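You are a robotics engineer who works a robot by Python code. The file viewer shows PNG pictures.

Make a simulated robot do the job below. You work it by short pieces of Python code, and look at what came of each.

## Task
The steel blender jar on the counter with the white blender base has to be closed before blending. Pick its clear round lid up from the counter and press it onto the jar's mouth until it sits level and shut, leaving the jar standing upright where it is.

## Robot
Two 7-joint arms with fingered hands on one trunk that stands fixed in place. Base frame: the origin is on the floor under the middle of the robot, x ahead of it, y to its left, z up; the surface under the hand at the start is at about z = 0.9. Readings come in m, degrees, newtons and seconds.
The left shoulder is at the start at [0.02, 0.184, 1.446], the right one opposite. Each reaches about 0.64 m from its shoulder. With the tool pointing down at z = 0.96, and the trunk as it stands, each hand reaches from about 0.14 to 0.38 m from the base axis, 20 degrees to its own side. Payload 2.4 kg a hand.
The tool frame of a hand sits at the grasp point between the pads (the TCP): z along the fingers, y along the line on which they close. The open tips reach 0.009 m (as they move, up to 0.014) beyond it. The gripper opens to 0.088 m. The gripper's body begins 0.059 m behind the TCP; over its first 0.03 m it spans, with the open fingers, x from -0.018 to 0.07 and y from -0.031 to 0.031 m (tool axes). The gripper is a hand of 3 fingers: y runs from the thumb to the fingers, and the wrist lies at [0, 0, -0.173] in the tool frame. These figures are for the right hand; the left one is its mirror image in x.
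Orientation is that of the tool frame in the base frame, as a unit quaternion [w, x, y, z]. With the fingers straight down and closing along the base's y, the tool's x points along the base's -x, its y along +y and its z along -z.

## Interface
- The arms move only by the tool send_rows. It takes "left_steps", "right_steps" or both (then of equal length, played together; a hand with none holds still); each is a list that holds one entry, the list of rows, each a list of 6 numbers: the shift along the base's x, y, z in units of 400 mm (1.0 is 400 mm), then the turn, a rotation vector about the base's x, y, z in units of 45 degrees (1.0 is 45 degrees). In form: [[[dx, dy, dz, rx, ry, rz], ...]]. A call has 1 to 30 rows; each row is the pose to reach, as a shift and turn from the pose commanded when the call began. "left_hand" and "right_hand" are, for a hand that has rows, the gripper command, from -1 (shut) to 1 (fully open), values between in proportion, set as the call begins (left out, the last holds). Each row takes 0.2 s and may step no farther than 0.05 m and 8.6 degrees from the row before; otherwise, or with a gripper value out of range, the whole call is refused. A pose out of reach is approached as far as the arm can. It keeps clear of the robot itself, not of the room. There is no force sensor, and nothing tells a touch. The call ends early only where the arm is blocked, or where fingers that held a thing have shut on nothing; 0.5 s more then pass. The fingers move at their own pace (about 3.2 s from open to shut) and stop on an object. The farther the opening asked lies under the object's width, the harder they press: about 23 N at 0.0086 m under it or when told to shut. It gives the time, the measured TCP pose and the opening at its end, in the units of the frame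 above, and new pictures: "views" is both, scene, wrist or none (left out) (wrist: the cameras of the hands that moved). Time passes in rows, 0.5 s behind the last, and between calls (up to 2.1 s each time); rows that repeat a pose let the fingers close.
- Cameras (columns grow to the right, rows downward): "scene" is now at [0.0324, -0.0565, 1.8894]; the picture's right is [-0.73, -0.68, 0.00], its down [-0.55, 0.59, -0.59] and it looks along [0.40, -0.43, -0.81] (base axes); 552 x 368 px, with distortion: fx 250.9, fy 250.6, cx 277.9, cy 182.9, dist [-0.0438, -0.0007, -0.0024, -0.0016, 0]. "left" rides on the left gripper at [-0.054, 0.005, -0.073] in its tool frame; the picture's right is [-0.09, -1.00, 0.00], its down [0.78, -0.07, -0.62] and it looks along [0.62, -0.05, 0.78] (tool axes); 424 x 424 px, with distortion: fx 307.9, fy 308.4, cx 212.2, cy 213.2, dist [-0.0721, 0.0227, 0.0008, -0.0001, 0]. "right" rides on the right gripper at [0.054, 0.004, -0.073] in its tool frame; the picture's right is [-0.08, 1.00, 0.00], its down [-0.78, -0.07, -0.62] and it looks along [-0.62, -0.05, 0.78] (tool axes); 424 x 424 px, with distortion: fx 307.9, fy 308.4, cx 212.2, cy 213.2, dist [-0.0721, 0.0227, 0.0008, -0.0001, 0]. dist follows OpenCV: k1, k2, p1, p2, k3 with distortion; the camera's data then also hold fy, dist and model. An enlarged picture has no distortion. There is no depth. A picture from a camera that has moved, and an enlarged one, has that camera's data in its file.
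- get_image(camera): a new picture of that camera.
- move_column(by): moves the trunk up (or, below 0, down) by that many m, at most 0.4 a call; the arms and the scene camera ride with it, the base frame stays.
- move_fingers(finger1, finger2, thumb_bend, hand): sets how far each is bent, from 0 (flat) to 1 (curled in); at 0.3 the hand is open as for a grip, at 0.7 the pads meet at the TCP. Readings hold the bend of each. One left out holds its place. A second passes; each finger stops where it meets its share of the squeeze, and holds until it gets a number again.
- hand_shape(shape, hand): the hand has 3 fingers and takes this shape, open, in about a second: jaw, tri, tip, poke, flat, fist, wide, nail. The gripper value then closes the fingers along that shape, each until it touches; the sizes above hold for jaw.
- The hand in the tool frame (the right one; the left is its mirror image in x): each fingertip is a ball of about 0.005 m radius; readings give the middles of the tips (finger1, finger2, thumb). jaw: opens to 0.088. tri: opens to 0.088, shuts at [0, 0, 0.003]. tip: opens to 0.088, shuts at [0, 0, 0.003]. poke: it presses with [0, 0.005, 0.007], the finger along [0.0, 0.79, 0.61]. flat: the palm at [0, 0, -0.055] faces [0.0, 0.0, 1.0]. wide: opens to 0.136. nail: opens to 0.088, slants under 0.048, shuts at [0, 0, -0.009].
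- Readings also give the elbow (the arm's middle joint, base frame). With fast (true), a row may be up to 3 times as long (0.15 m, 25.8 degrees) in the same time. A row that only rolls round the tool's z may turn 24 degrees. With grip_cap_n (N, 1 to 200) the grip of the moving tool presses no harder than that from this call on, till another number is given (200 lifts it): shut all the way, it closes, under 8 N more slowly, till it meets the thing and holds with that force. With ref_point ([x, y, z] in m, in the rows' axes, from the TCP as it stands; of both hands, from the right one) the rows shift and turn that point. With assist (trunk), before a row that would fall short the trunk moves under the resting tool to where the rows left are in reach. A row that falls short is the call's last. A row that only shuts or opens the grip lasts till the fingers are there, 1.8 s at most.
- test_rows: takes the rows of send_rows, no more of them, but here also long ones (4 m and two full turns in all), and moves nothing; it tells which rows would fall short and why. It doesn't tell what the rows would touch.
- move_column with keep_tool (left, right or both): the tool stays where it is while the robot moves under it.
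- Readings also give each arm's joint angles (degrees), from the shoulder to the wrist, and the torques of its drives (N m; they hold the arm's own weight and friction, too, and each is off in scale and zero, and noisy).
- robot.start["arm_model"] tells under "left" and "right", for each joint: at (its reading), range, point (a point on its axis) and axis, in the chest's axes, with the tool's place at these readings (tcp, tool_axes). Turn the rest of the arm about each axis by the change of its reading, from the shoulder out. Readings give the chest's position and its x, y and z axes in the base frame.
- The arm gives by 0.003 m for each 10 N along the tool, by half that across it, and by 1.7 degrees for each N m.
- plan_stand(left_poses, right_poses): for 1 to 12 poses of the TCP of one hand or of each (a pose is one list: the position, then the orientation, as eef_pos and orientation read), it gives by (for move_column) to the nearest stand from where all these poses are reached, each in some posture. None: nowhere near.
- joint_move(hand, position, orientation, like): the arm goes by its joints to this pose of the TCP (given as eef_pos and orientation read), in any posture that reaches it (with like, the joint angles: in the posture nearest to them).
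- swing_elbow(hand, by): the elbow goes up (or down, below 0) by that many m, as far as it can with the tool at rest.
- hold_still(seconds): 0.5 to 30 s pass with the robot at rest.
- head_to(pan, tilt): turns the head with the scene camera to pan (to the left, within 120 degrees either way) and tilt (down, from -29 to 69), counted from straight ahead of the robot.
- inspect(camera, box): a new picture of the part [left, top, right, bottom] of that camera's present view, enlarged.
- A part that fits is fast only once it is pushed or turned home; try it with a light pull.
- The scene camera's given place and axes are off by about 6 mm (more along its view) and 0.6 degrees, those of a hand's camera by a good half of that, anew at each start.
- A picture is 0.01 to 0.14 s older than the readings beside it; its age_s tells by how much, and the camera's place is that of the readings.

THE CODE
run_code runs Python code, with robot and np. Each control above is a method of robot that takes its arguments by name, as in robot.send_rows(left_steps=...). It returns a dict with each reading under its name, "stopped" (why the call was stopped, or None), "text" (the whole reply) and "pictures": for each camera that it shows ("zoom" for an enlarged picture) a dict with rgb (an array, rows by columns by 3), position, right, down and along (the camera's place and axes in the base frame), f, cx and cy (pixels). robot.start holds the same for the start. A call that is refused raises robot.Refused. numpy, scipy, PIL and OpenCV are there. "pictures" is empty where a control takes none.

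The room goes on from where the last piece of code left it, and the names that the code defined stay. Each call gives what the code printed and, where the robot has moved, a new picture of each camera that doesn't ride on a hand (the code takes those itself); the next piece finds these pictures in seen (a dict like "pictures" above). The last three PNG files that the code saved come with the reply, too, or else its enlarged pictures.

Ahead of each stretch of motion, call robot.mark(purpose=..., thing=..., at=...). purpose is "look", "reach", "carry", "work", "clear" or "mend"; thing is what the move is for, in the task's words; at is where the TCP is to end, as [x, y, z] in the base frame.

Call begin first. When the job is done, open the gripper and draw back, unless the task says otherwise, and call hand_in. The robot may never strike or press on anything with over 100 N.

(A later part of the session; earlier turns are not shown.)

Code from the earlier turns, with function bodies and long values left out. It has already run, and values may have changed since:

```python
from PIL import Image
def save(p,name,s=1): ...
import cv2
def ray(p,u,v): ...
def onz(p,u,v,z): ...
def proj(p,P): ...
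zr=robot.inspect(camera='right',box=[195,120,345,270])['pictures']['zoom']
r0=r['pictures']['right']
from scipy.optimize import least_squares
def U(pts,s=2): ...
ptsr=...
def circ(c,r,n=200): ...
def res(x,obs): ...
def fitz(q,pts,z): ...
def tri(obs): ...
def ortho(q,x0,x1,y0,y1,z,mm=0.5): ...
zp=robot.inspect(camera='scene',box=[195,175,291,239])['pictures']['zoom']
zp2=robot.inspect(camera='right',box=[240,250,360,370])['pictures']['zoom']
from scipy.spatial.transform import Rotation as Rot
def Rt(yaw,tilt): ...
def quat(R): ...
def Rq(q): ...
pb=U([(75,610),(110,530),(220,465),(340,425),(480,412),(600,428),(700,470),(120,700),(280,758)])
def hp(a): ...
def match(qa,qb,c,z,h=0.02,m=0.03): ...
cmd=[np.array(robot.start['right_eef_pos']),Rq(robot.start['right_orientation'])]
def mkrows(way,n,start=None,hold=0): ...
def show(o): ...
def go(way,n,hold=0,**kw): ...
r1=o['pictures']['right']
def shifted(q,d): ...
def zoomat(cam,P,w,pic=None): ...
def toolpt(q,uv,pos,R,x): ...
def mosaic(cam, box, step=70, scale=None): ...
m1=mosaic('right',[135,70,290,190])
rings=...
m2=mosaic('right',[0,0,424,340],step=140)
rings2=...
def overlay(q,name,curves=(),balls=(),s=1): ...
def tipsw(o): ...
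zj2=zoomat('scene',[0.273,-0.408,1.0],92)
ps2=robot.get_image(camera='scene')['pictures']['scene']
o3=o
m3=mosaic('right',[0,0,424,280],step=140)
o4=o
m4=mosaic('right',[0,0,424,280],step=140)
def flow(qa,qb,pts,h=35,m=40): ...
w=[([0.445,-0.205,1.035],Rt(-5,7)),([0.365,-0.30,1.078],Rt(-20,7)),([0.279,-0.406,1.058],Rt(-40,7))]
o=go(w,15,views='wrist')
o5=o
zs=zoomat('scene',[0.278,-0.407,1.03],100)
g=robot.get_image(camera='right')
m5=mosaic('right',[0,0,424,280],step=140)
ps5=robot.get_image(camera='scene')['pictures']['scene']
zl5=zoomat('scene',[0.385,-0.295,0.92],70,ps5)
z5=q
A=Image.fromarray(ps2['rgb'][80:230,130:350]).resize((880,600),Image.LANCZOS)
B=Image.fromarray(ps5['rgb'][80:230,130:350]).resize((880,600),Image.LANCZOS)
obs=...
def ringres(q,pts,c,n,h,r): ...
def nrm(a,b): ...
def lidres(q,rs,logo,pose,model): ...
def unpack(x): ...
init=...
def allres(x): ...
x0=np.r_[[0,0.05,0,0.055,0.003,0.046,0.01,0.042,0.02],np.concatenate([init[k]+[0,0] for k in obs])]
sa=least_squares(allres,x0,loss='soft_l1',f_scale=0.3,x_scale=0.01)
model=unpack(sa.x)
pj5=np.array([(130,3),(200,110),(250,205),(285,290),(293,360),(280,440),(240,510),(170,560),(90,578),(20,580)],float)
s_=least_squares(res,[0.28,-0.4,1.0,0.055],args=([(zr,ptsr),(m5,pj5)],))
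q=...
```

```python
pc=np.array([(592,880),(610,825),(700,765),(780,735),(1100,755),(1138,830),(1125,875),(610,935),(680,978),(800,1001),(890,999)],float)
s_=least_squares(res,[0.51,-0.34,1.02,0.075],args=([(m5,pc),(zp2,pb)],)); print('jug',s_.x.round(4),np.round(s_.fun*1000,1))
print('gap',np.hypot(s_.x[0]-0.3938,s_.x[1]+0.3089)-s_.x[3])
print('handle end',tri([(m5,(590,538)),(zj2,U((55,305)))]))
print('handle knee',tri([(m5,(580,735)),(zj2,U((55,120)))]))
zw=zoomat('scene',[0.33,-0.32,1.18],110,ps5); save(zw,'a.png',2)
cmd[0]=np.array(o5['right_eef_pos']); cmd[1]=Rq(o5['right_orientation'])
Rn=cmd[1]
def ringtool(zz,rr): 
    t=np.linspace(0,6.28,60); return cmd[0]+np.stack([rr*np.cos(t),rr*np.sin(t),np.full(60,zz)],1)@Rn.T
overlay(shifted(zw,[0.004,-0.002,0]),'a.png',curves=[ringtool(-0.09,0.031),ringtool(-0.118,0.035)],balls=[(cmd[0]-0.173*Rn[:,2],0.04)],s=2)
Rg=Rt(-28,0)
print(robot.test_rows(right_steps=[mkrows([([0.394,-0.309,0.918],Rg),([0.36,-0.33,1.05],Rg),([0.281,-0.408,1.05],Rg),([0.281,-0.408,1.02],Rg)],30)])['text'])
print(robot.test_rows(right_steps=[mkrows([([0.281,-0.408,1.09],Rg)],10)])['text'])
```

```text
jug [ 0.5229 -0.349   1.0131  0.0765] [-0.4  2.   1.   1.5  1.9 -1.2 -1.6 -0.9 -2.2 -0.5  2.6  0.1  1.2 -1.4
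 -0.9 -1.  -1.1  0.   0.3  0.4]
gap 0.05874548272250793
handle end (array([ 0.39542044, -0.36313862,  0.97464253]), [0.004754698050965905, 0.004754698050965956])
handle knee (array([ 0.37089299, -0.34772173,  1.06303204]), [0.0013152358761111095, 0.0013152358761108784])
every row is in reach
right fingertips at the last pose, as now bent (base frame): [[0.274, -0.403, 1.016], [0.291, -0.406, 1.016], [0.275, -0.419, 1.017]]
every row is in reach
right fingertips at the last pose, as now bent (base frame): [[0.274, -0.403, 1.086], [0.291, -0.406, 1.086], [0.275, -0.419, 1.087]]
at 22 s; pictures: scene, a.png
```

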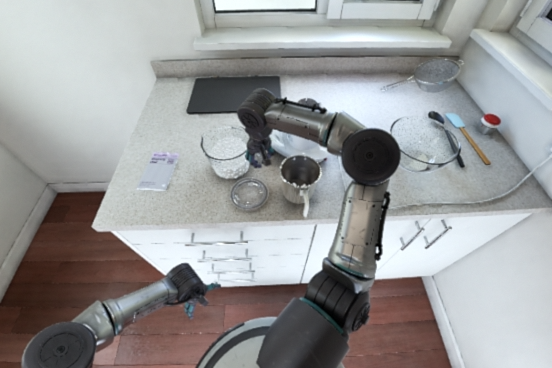

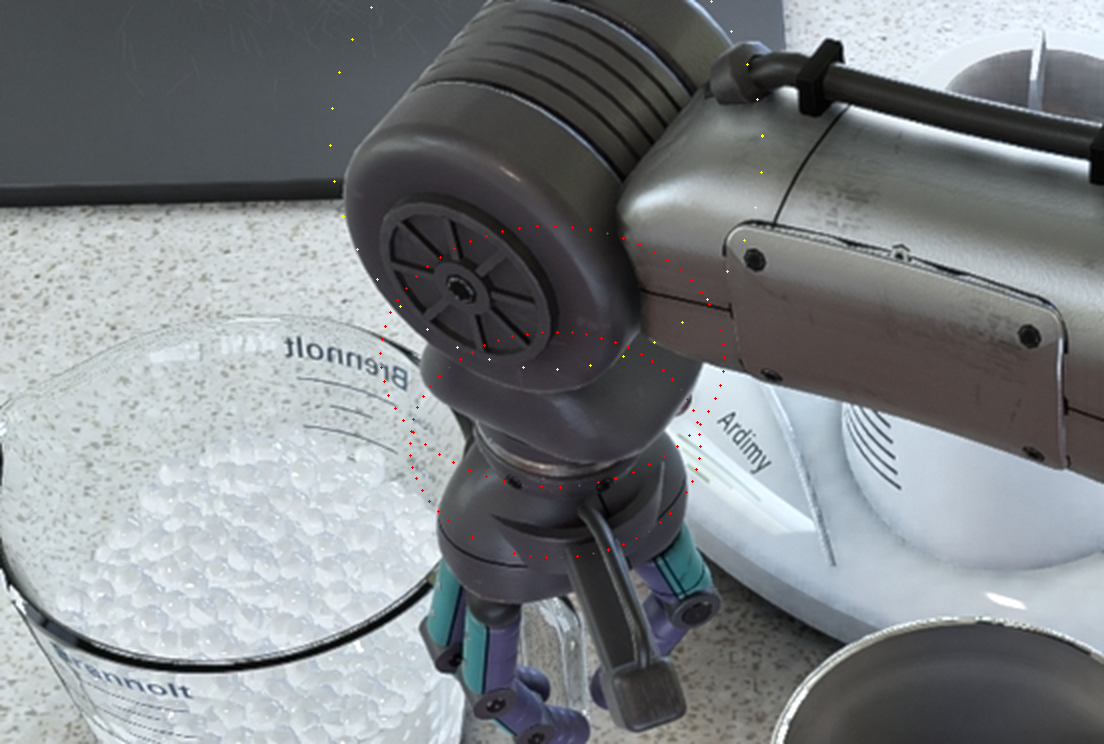

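```python
zpc=shifted(zp,[0.0108,-0.0006,0]); zj2c=shifted(zj2,[0.0065,-0.003,0])
print('end',tri([(m5,(585,535)),(zpc,U((797,525)))]),tri([(m5,(585,535)),(zpc,U((797,525))),(zp2,U((220,100))),(zj2c,U((55,308)))]))
print('knee',tri([(m5,(580,725)),(zpc,U((785,435))),(zp2,U((272,345)))]))
print('root',tri([(m5,(660,780)),(zpc,U((715,398))),(zp2,U((312,432)))]))
Image.fromarray(np.hstack([ortho(m5,0.3,0.55,-0.47,-0.24,z) for z in (0.94,)]+[ortho(zp2,0.3,0.55,-0.47,-0.24,0.94),ortho(zpc,0.3,0.55,-0.47,-0.24,0.94)])).save('a.png')
```

```text
end (array([ 0.41804725, -0.37836003,  0.94668921]), [0.00018024651098950956, 0.00018024651098950666]) (array([ 0.42125062, -0.38197652,  0.941067  ]), [0.001068773855775584, 0.001891628013942865, 0.0050417647522622245, 0.0035686701503793794])
knee (array([ 0.42362098, -0.38179406,  1.00871871]), [0.000618957247794304, 0.0031599468134625706, 0.0032000330388546956])
root (array([ 0.44927076, -0.37360502,  1.01245253]), [0.0008657565867162848, 0.002077567928889715, 0.002742253444373023])
at 22 s; pictures: a.png
```

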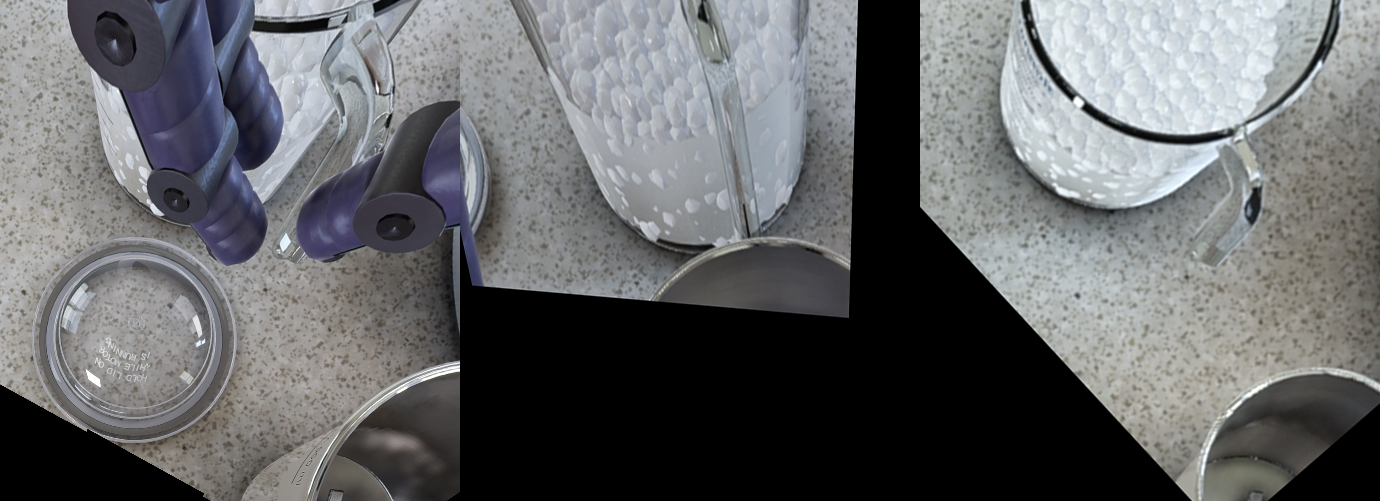

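```python
robot.mark(purpose='mend',thing='clear round lid',at=[0.3935,-0.3088,0.942])
o=go([([0.383,-0.308,1.0],Rt(-28,1)),([0.3935,-0.3088,0.942],Rg)],14,right_hand=0.5,grip_cap_n=12,views='wrist')
o6=o; r6=o['pictures']['right']
m6=mosaic('right',[0,0,424,280],step=140)
def lidcurves(pose):
    c=np.array(pose[:3]); n=nrm(*pose[3:5]); a=np.cross([0,1,0],n); a/=np.linalg.norm(a); b=np.cross(n,a); t=np.linspace(0,6.28,120)[:,None]
    return [c+n*model[k][0]+model[k][1]*(np.cos(t)*a+np.sin(t)*b) for k in ('flangetop','g1','d1','d2')]+[np.array([c+n*model['top']])]
overlay(m6,'a.png',curves=lidcurves([0.3938,-0.3089,0.909,0,0]))
zs=zoomat('scene',[0.39,-0.31,0.94],100); save(zs,'c.png',2)
```

```text
stopped None pos [0.3936, -0.3085, 0.9411] z [ 0.006 -0.001 -1.   ] y [0.47  0.883 0.001] open 0.0975 
 tips [[0.008, 0.0555, -0.0012], [-0.008, 0.0558, -0.0009], [0.0001, -0.0569, -0.001]] [0.2, 0.2, 0.18] 
 q [128.2, 38.7, 23.5, 76.8, -48.2, -63.5, -51.7] tau [6.0, -2.53, 1.75, -1.23, 0.0, 0.06, 0.02] elbow [0.1852, -0.3275, 1.1979] chest [-0.0004, -0.0005, 1.096]
at 25 s; pictures: scene, a.png, c.png
```

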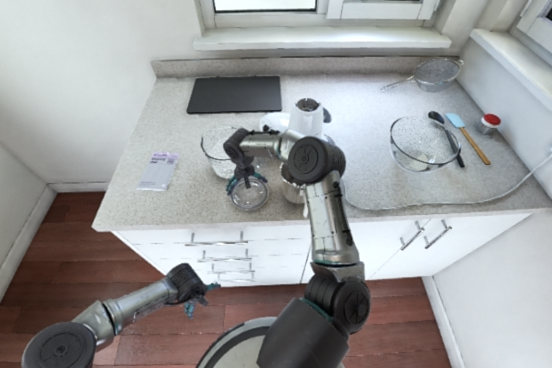

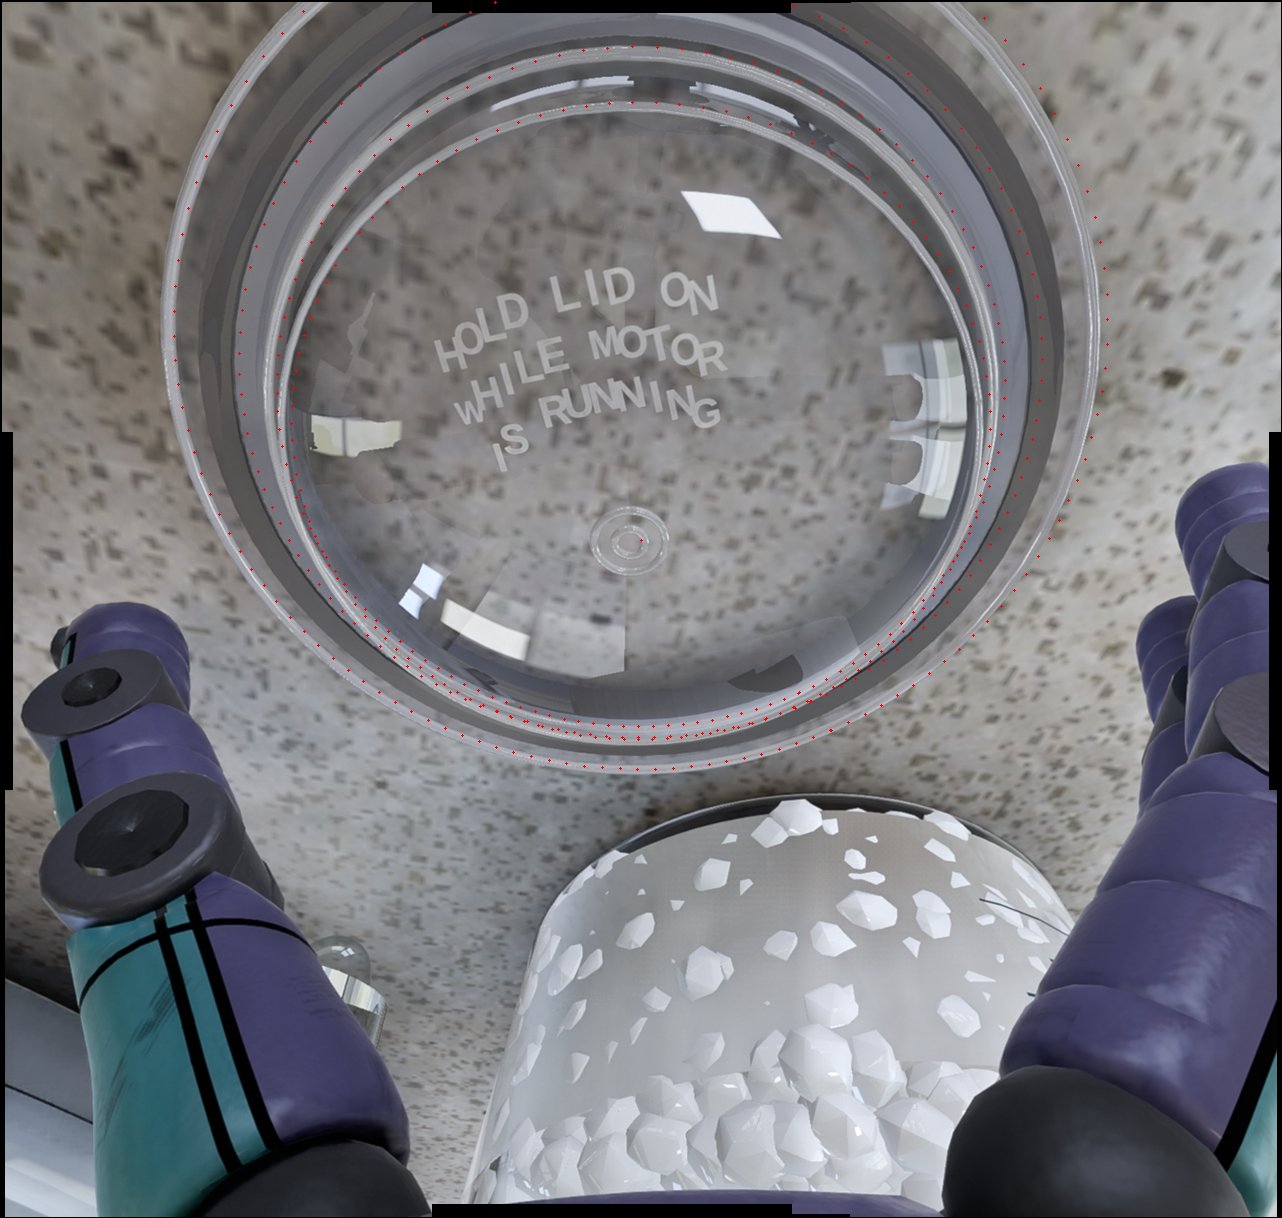

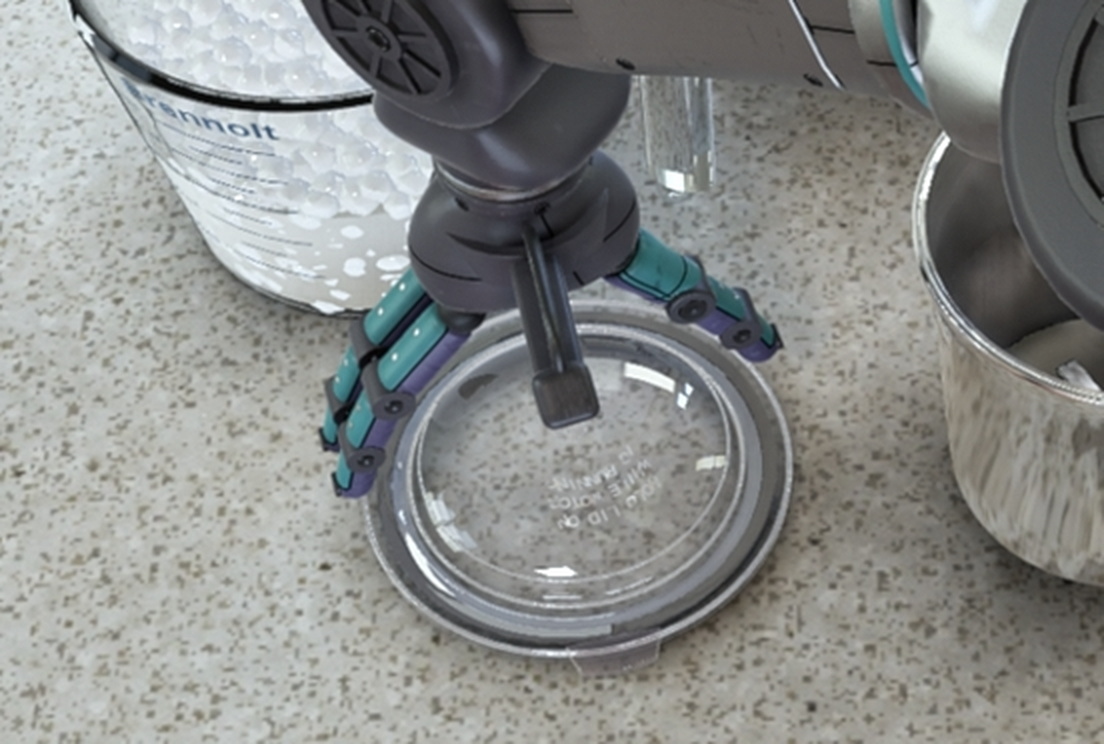

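```python
G=[0.3937,-0.3106,0.9183]
robot.mark(purpose='mend',thing='clear round lid',at=G)
o=go([(G,Rg)],5)
o=go([(G,Rg)],1,right_hand=-1,grip_cap_n=5,views='wrist')
o7=o; print(tipsw(o).round(4),o['clock'])
m7=mosaic('right',[0,0,424,280],step=140)
overlay(m7,'a.png',curves=lidcurves([0.3936,-0.3102,0.909,0,0]))
```

```text
stopped None pos [0.394, -0.3116, 0.9179] z [ 0.006 -0.001 -1.   ] y [0.47  0.883 0.001] open 0.0975 
 tips [[0.008, 0.0555, -0.0012], [-0.008, 0.0558, -0.0009], [0.0001, -0.0569, -0.001]] [0.2, 0.2, 0.18] 
 q [124.8, 38.8, 23.0, 76.8, -48.7, -59.9, -51.7] tau [6.07, -1.59, 1.64, -0.92, -0.02, 0.06, 0.0] elbow [0.1909, -0.3269, 1.1878] chest [-0.0005, -0.0004, 1.096]
stopped None pos [0.3942, -0.3099, 0.9185] z [ 0.008 -0.002 -1.   ] y [0.47  0.883 0.002] open 0.0799 
 tips [[0.0083, 0.0412, 0.0045], [-0.0078, 0.0396, 0.0035], [-0.0005, -0.0509, 0.002]] [0.36, 0.38, 0.32] 
 q [124.9, 38.8, 23.1, 76.7, -48.6, -60.1, -51.8] tau [5.27, -2.45, 1.59, -0.65, 0.15, 0.13, 0.02] elbow [0.1905, -0.325, 1.1877] chest [-0.0007, -0.0004, 1.096]
[[ 0.4063 -0.2696  0.914 ]
 [ 0.4197 -0.2786  0.9151]
 [ 0.3707 -0.3551  0.9164]] 28.4
at 28 s; pictures: scene, a.png
```

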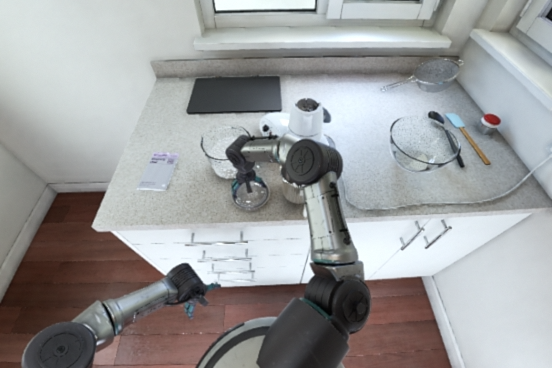

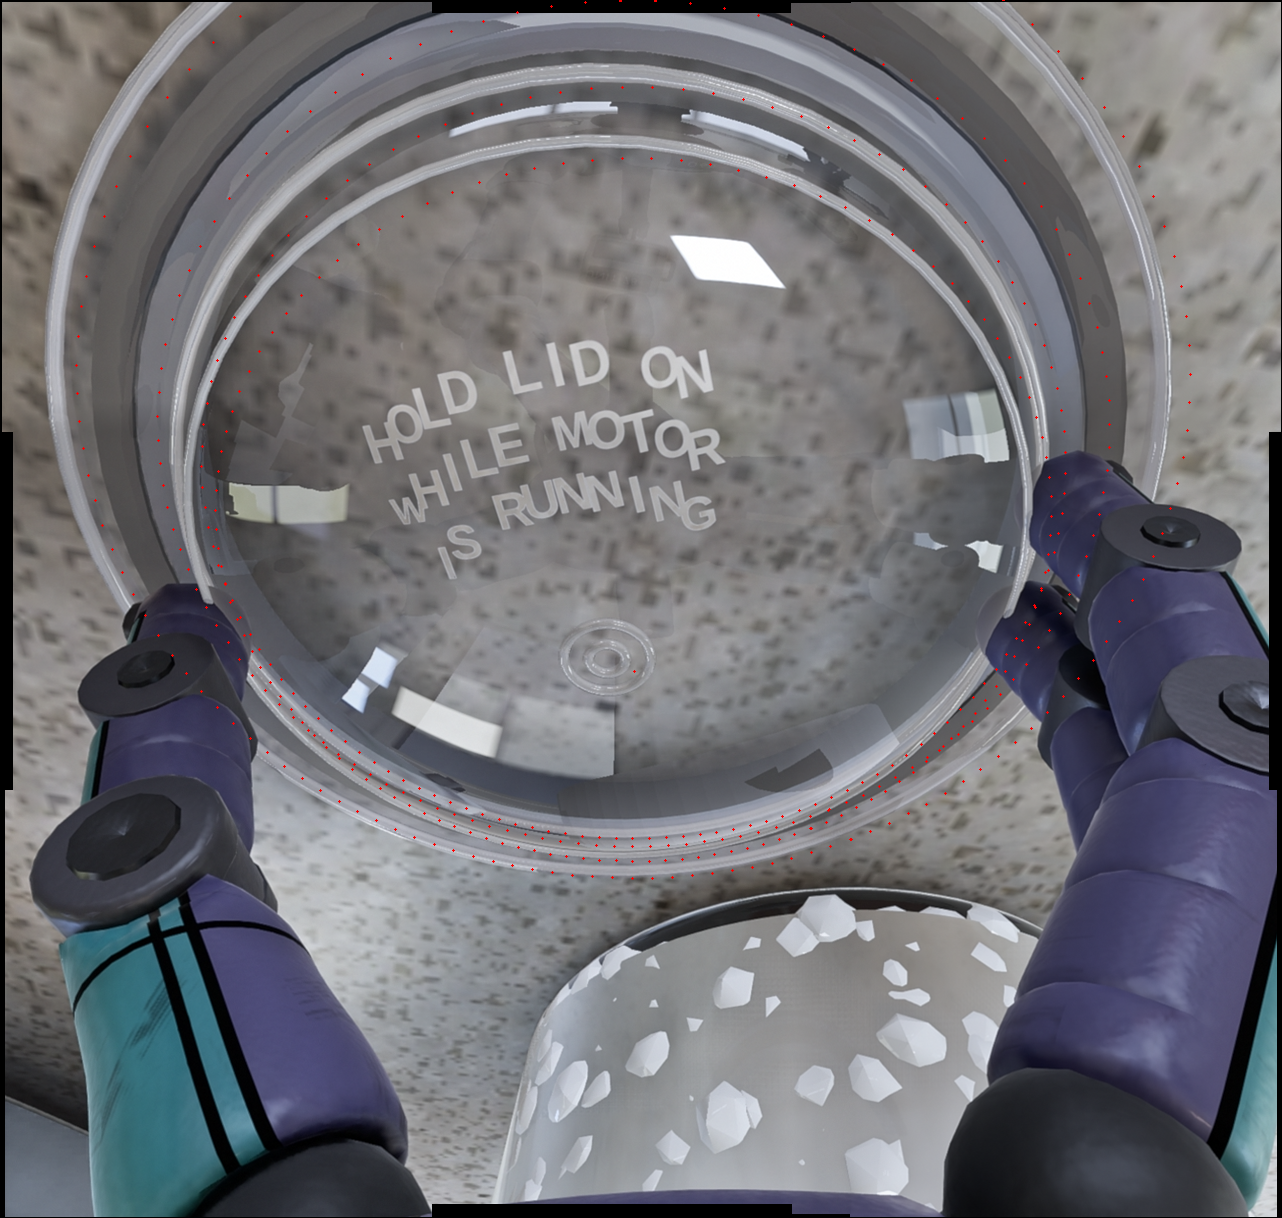

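```python
def flow2(qa,qb,pts,h=35,m=40):
    A=cv2.cvtColor(qa['rgb'],cv2.COLOR_RGB2GRAY).astype(np.float32);B=cv2.cvtColor(qb['rgb'],cv2.COLOR_RGB2GRAY).astype(np.float32)
    k=np.ones((11,11),np.uint8); A=cv2.morphologyEx(A,cv2.MORPH_TOPHAT,k);B=cv2.morphologyEx(B,cv2.MORPH_TOPHAT,k); out=[]
    for u,v in pts:
        cc=cv2.matchTemplate(B[v-h-m:v+h+m,u-h-m:u+h+m],A[v-h:v+h,u-h:u+h],cv2.TM_CCOEFF_NORMED); i,j=np.unravel_index(cc.argmax(),cc.shape); di=dj=0
        if 0<i<cc.shape[0]-1 and 0<j<cc.shape[1]-1:
            di=0.5*(cc[i-1,j]-cc[i+1,j])/(cc[i-1,j]-2*cc[i,j]+cc[i+1,j]); dj=0.5*(cc[i,j-1]-cc[i,j+1])/(cc[i,j-1]-2*cc[i,j]+cc[i,j+1])
        out.append((round(float(j+dj-m),1),round(float(i+di-m),1),round(float(cc.max()),2)))
    return out
tp=[(410,420),(680,372),(685,510),(607,657),(146,667),(1170,531)]
robot.mark(purpose='mend',thing='clear round lid',at=[0.392,-0.3105,0.929])
o=go([([0.392,-0.3105,0.929],Rg)],4); print(o['clock'])
o8=o; m8=mosaic('right',[0,0,424,280],step=140); print(flow2(m7,m8,tp))
if o['stopped'] is None:
    o=robot.hold_still(seconds=2); show(o); print(o['clock'])
    o9=o; m9=mosaic('right',[0,0,424,280],step=140); print(flow2(m7,m9,tp)); save(m9,'a.png')
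else: save(m8,'a.png')
```

```text
stopped None pos [0.391, -0.3105, 0.9292] z [ 0.006 -0.001 -1.   ] y [0.47  0.883 0.001] open 0.0799 
 tips [[0.0083, 0.0412, 0.0045], [-0.0084, 0.0411, 0.0042], [-0.0003, -0.0498, 0.001]] [0.37, 0.38, 0.32] 
 q [126.9, 39.0, 22.7, 77.4, -48.5, -61.3, -51.7] tau [5.94, -2.71, 2.12, -1.33, 0.07, -0.06, -0.02] elbow [0.1876, -0.328, 1.1937] chest [-0.0005, -0.0004, 1.096]
29.7
[(12.7, -12.8, 0.97), (8.4, -12.0, 0.96), (7.8, -12.2, 0.95), (7.0, -10.6, 0.75), (10.9, -3.2, 0.92), (-3.8, -0.8, 0.7)]
stopped None pos [0.3913, -0.3105, 0.9293] z [ 0.006 -0.001 -1.   ] y [0.47  0.883 0.001] open 0.0807 
 tips [[0.0081, 0.0411, 0.0041], [-0.0081, 0.0405, 0.0032], [0.0005, -0.0511, 0.0017]] [0.37, 0.38, 0.32] 
 q [126.8, 39.0, 22.8, 77.3, -48.4, -61.4, -51.8] tau [6.35, -2.18, 1.83, -1.19, 0.01, -0.02, 0.01] elbow [0.1876, -0.328, 1.1937] chest [-0.0005, -0.0005, 1.096]
31.7
[(10.1, -14.8, 0.96), (4.3, -14.2, 0.95), (4.1, -15.4, 0.94), (4.1, -13.8, 0.76), (8.1, -1.4, 0.84), (-10.6, -1.2, 0.62)]
at 32 s; pictures: scene, a.png
```

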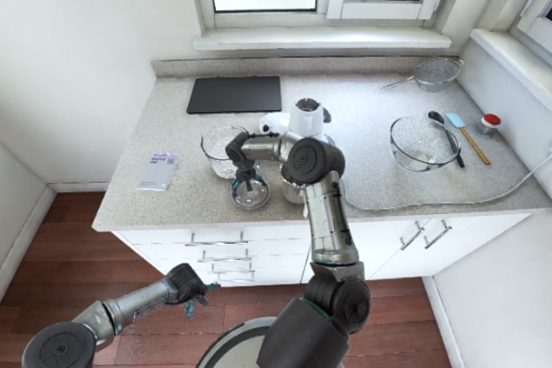

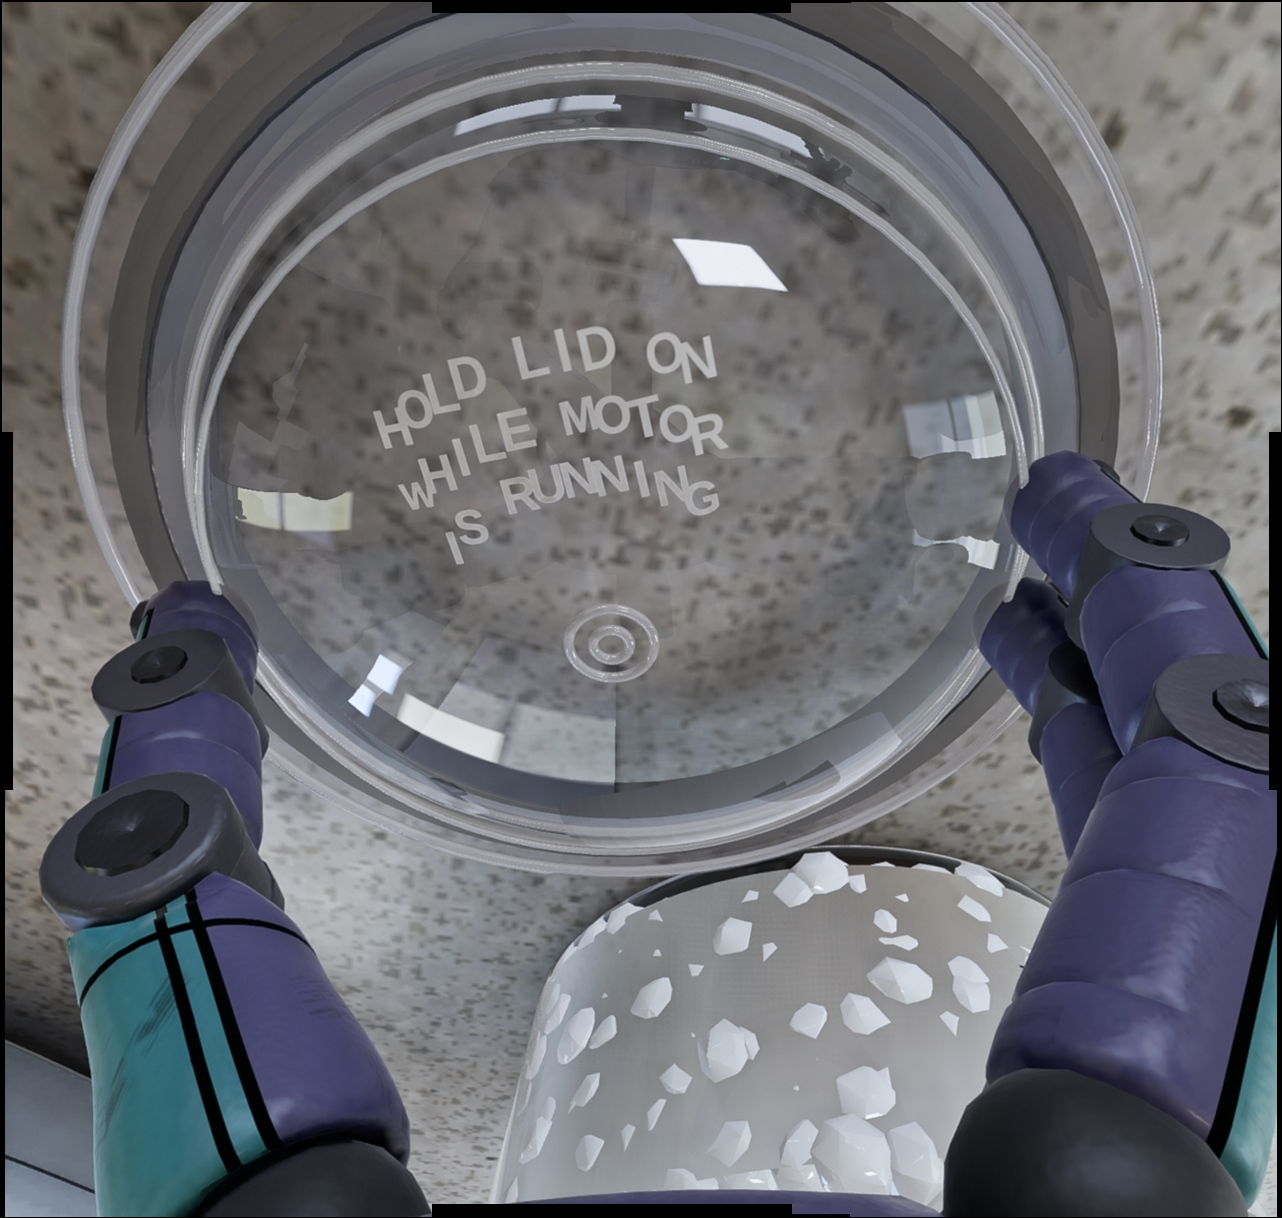

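```python
tp=[(420,405),(685,358),(690,495),(611,643),(158,664),(1160,529)]
for i in range(2):
    o=robot.hold_still(seconds=1.5); print(o['clock'],o['stopped'],o['right_opening'],o['right_bend'])
    m10=mosaic('right',[0,0,424,280],step=140); print(flow2(m9,m10,tp))
    if o['stopped']: break
save(m10,'a.png'); print(o['text'])
```

```text
33.2 None 0.0773 [0.37, 0.38, 0.33]
[(2.6, -0.6, 0.97), (3.0, -1.7, 0.99), (3.1, -1.2, 0.98), (2.9, 0.9, 0.93), (-1.5, -0.3, 0.75), (0.7, 0.1, 0.97)]
34.7 None 0.0773 [0.37, 0.38, 0.33]
[(2.6, -0.6, 0.97), (3.0, -1.7, 0.99), (3.1, -1.1, 0.98), (2.9, 0.9, 0.93), (-1.4, -0.3, 0.76), (0.7, 0.1, 0.97)]
clock: 34.7
left_eef_pos: [0.2746, -0.0214, 0.8265]
left_orientation: [0.0, 0.0, 1.0, 0.0]
left_opening: 0.0879
left_shape: jaw
left_bend: [0.3, 0.3, 0.3]
left_fingertips: [[-0.0082, 0.0487, 0.0032], [0.0078, 0.0491, 0.0029], [0.0001, -0.0495, 0.0023]]
left_joint angles: [99.4, 0.3, 56.7, 98.0, 95.9, 56.1, 3.2]
left_joint torques: [6.92, 2.19, 2.64, -0.25, -0.03, -0.08, 0.01]
left_elbow: [0.2585, 0.1648, 1.1222]
right_eef_pos: [0.3913, -0.3105, 0.9292]
right_orientation: [0.003, 0.242, 0.97, 0.0]
right_opening: 0.0773
right_shape: wide
right_bend: [0.37, 0.38, 0.33]
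right_fingertips: [[0.0081, 0.0411, 0.0041], [-0.0081, 0.0405, 0.0032], [0.0002, -0.0503, 0.0016]]
right_joint angles: [126.8, 39.0, 22.8, 77.3, -48.4, -61.4, -51.8]
right_joint torques: [6.36, -2.2, 1.84, -1.24, -0.01, 0.02, 0.01]
right_elbow: [0.1876, -0.328, 1.1937]
trunk travel left (down, up): [-0.309, 0.521]
chest position: [-0.0005, -0.0005, 1.096]
chest axes: [[1.0, 0.0, -0.0003], [0.0, 1.0, 0.0001], [0.0003, -0.0001, 1.0]]
head pan, tilt: [-47.3, 54.0]
at 35 s; pictures: scene, a.png
```

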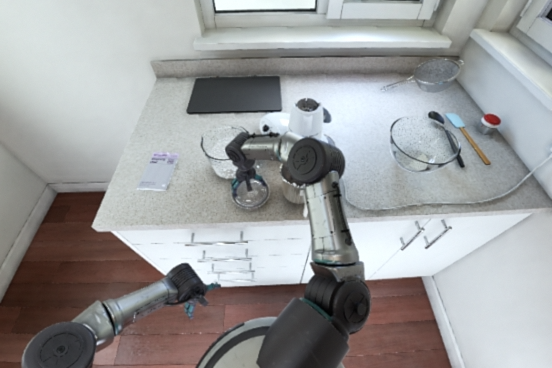

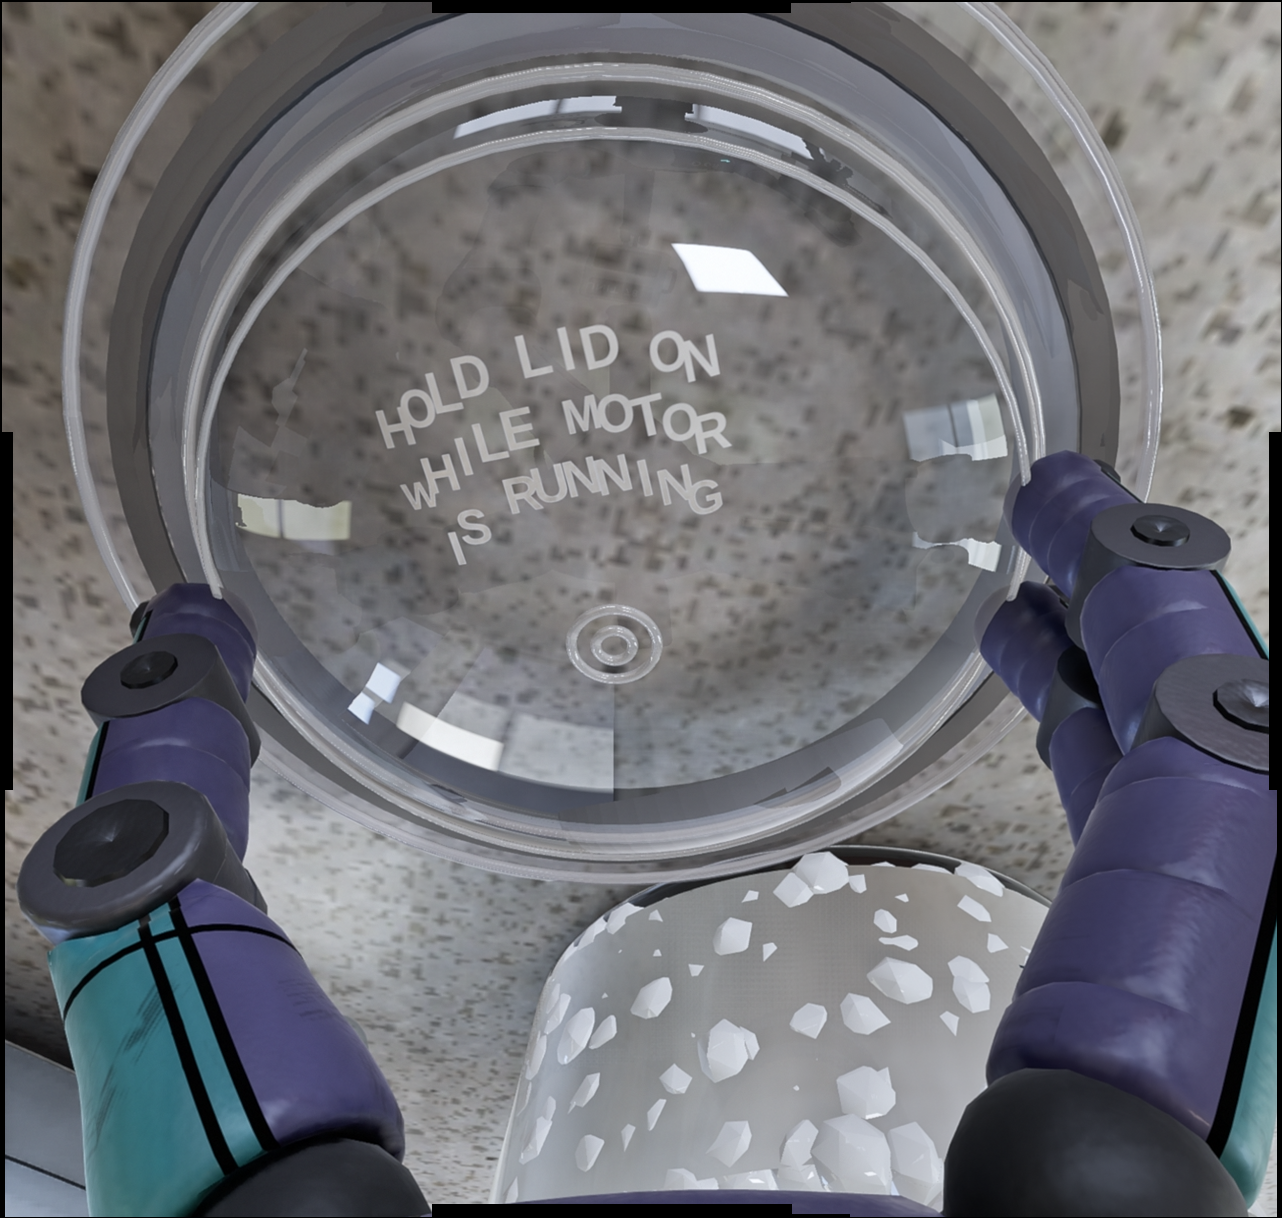

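```python
robot.mark(purpose='carry',thing='clear round lid',at=[0.366,-0.322,1.05])
o=go([([0.381,-0.311,0.965],Rg)],8)
m11=mosaic('right',[0,0,424,280],step=140); fl=flow2(m10,m11,tp); print(fl)
if o['stopped'] is None and max(abs(f[1]) for f in fl[:4])<1.5:
    o=go([([0.366,-0.322,1.05],Rg)],14)
    m12=mosaic('right',[0,0,424,280],step=140); print(flow2(m10,m12,tp)); save(m12,'a.png'); o12=o
else: save(m11,'a.png')
```

```text
stopped stopped in row 5 (right hand): the held thing left the tool; the commanded pose is now the measured one pos [0.3858, -0.3105, 0.9479] z [ 0.006 -0.001 -1.   ] y [0.47  0.883 0.001] open 0.0622 
 tips [[0.0074, 0.0364, 0.0042], [-0.0075, 0.0323, 0.0025], [-0.0004, -0.04, 0.0031]] [0.42, 0.46, 0.39] 
 q [130.4, 40.8, 23.8, 79.6, -50.3, -64.3, -50.3] tau [6.27, -2.0, 1.75, -1.04, -0.04, -0.08, -0.03] elbow [0.1786, -0.3318, 1.2016] chest [0.0001, -0.0001, 1.0976]
[(9.7, -2.9, 0.26), (7.0, -3.9, 0.33), (-19.9, 29.8, 0.25), (-40.0, 32.0, 0.32), (4.4, 10.6, 0.37), (-17.9, 26.3, 0.31)]
at 38 s; pictures: scene, a.png
```

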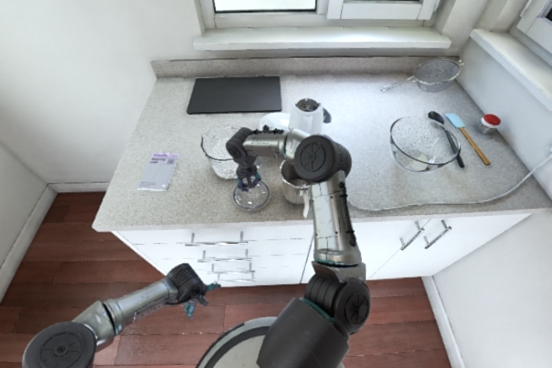

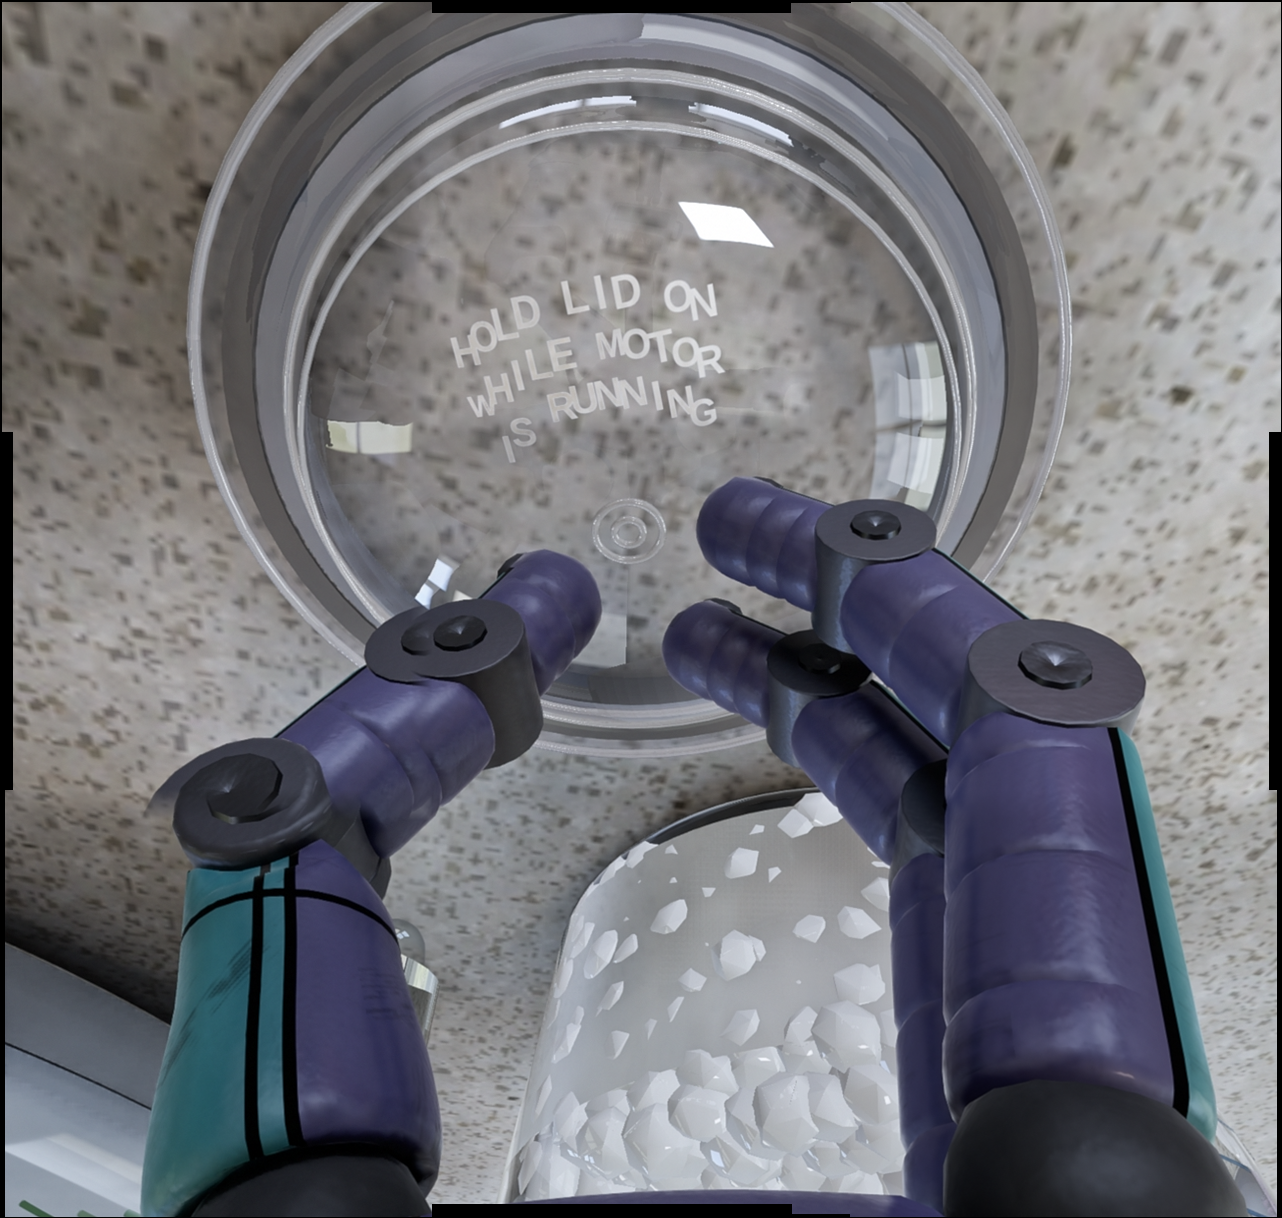

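```python
o11=o; cmd[0]=np.array(o['right_eef_pos']); cmd[1]=Rq(o['right_orientation'])
def fitlid(q,rs,logo,x0,level=False):
    rs={k:np.array(v,float) for k,v in rs.items()}
    f=(lambda x:np.array(lidres(q,rs,logo,list(x)+[0,0],model))*1000) if level else (lambda x:np.array(lidres(q,rs,logo,x,model))*1000)
    s_=least_squares(f,x0[:3] if level else x0,loss='soft_l1',f_scale=0.3,x_scale=0.01); return s_.x,float(np.std(s_.fun))
rs={'flangetop':[(193,330),(225,165),(290,62),(365,5),(900,8),(990,95),(1050,215),(1067,340),(1045,480),(1000,562),(215,485),(270,585),(345,660),(640,749)],
'g1':[(255,360),(300,195),(400,75),(520,20),(760,22),(880,95),(975,225),(1005,380),(985,490),(280,505),(340,600)],
'd1':[(288,400),(330,245),(420,140),(520,92),(635,76),(760,97),(860,160),(940,270),(972,400)],
'd2':[(302,440),(340,295),(430,190),(530,140),(635,126),(750,146),(850,210),(925,310),(956,440)]}
x11,e=fitlid(m11,rs,(629,531),[0.39,-0.31,0.909,0,0]); print(x11.round(4),e)
x11l,e=fitlid(m11,rs,(629,531),[0.39,-0.31,0.909,0,0],True); print(x11l.round(4),e)
def crop(m): 
    a=m['rgb']; return np.hstack([a[480:960,0:320],a[400:880,940:1260]])
Image.fromarray(np.vstack([np.hstack([crop(m7),crop(m8)]),np.hstack([crop(m9),crop(m10)])])).save('a.png')
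```

```text
[ 0.3894 -0.313   0.9085 -0.0032  0.0109] 0.453124975364302
[ 0.3893 -0.313   0.9083] 0.44913190855794494
at 38 s; pictures: a.png
```

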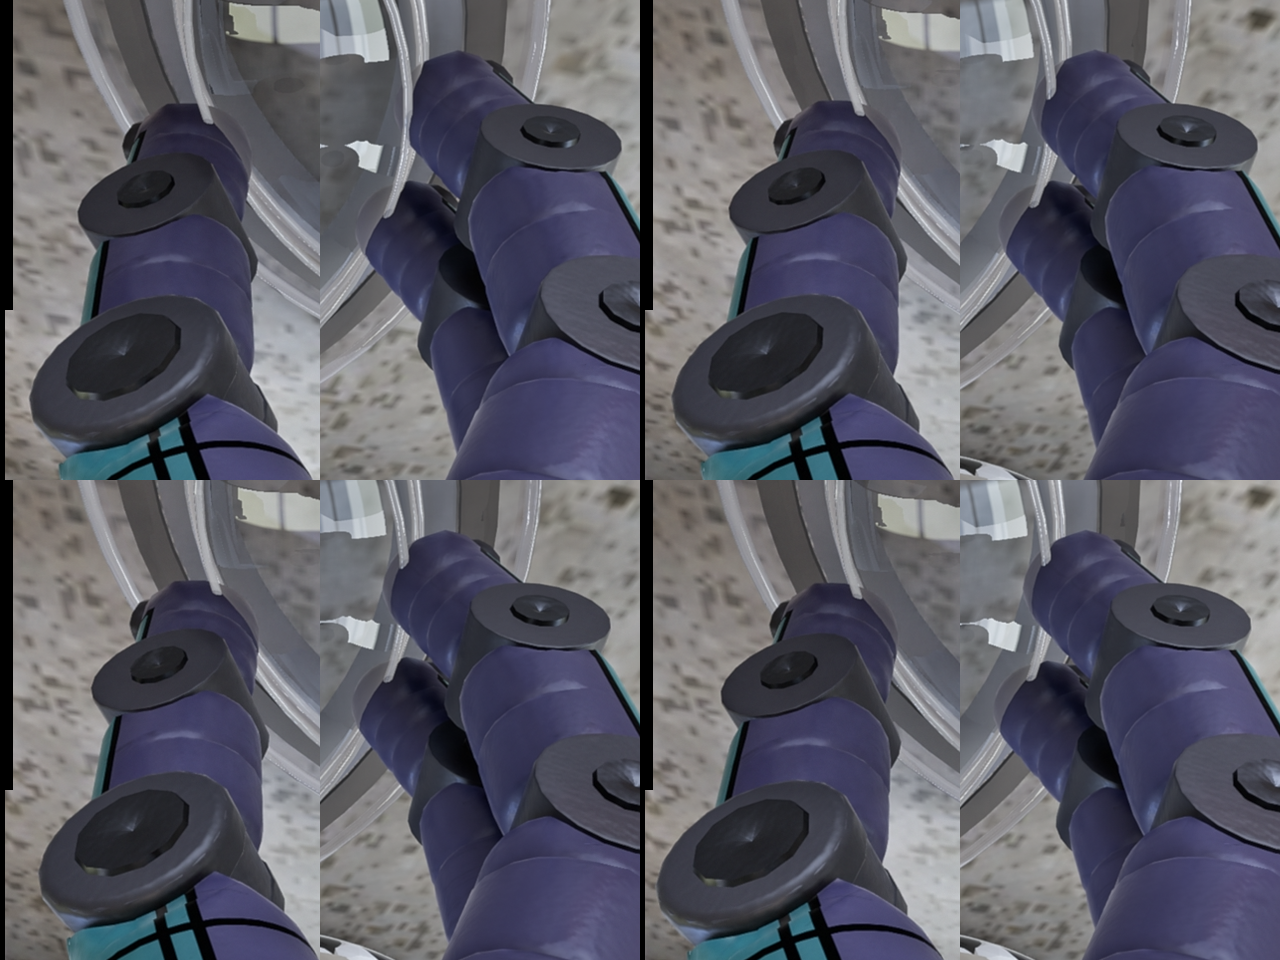

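```python
Rg2=Rot.from_rotvec(np.radians(0.7)*np.array([0.883,-0.47,0])).as_matrix()@Rt(-28,-0.3)
G=[0.3889,-0.3132,0.9167]
robot.mark(purpose='mend',thing='clear round lid',at=G)
rows=mkrows([(G,Rg2)],1)[0]; rows=np.array(rows)
fxy=[.05,.12,.22,.34,.47,.6,.72,.82,.9,.96,1,1,1,1,1,1,1]
fz=[.0,.01,.02,.03,.05,.07,.1,.13,.17,.22,.29,.4,.55,.72,.87,.96,1]
rr=[list(map(float,rows*np.array([a,a,b,a,a,a]))) for a,b in zip(fxy,fz)]
o=robot.send_rows(right_steps=[rr],right_hand=0.47,grip_cap_n=200); cmd[0]=np.array(G); cmd[1]=Rg2; show(o)
if o['stopped'] is None and o['right_opening']>0.09:
    o=go([(G,Rg2)],1,right_hand=0.147); print(tipsw(o).round(4),o['clock'])
    m13=mosaic('right',[0,0,424,280],step=140); o13=o
    save(m13,'a.png')
```

```text
stopped None pos [0.3898, -0.3144, 0.9181] z [ 0.003  0.014 -1.   ] y [0.47  0.883 0.014] open 0.0978 
 tips [[0.0079, 0.0546, -0.0006], [-0.0082, 0.0546, 0.0001], [0.0003, -0.0558, -0.0007]] [0.22, 0.22, 0.11] 
 q [124.7, 40.8, 24.0, 77.5, -50.0, -60.1, -51.8] tau [5.89, -2.49, 2.05, -1.29, 0.06, -0.01, -0.02] elbow [0.1885, -0.3324, 1.1886] chest [0.0001, -0.0001, 1.0976]
stopped None pos [0.3895, -0.314, 0.9171] z [ 0.005  0.013 -1.   ] y [0.47  0.883 0.014] open 0.0797 
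 tips [[0.0077, 0.0442, 0.003], [-0.0083, 0.0442, 0.003], [-0.0004, -0.048, 0.0016]] [0.34, 0.35, 0.33] 
 q [124.9, 40.8, 24.0, 77.5, -50.0, -60.3, -51.8] tau [4.99, -1.9, 1.53, -0.34, 0.17, 0.1, 0.01] elbow [0.1886, -0.3336, 1.1843] chest [-0.0001, -0.0001, 1.0976]
[[ 0.4035 -0.2713  0.9147]
 [ 0.4176 -0.2788  0.9147]
 [ 0.3673 -0.3565  0.9148]] 44.8
at 45 s; pictures: scene, a.png
```

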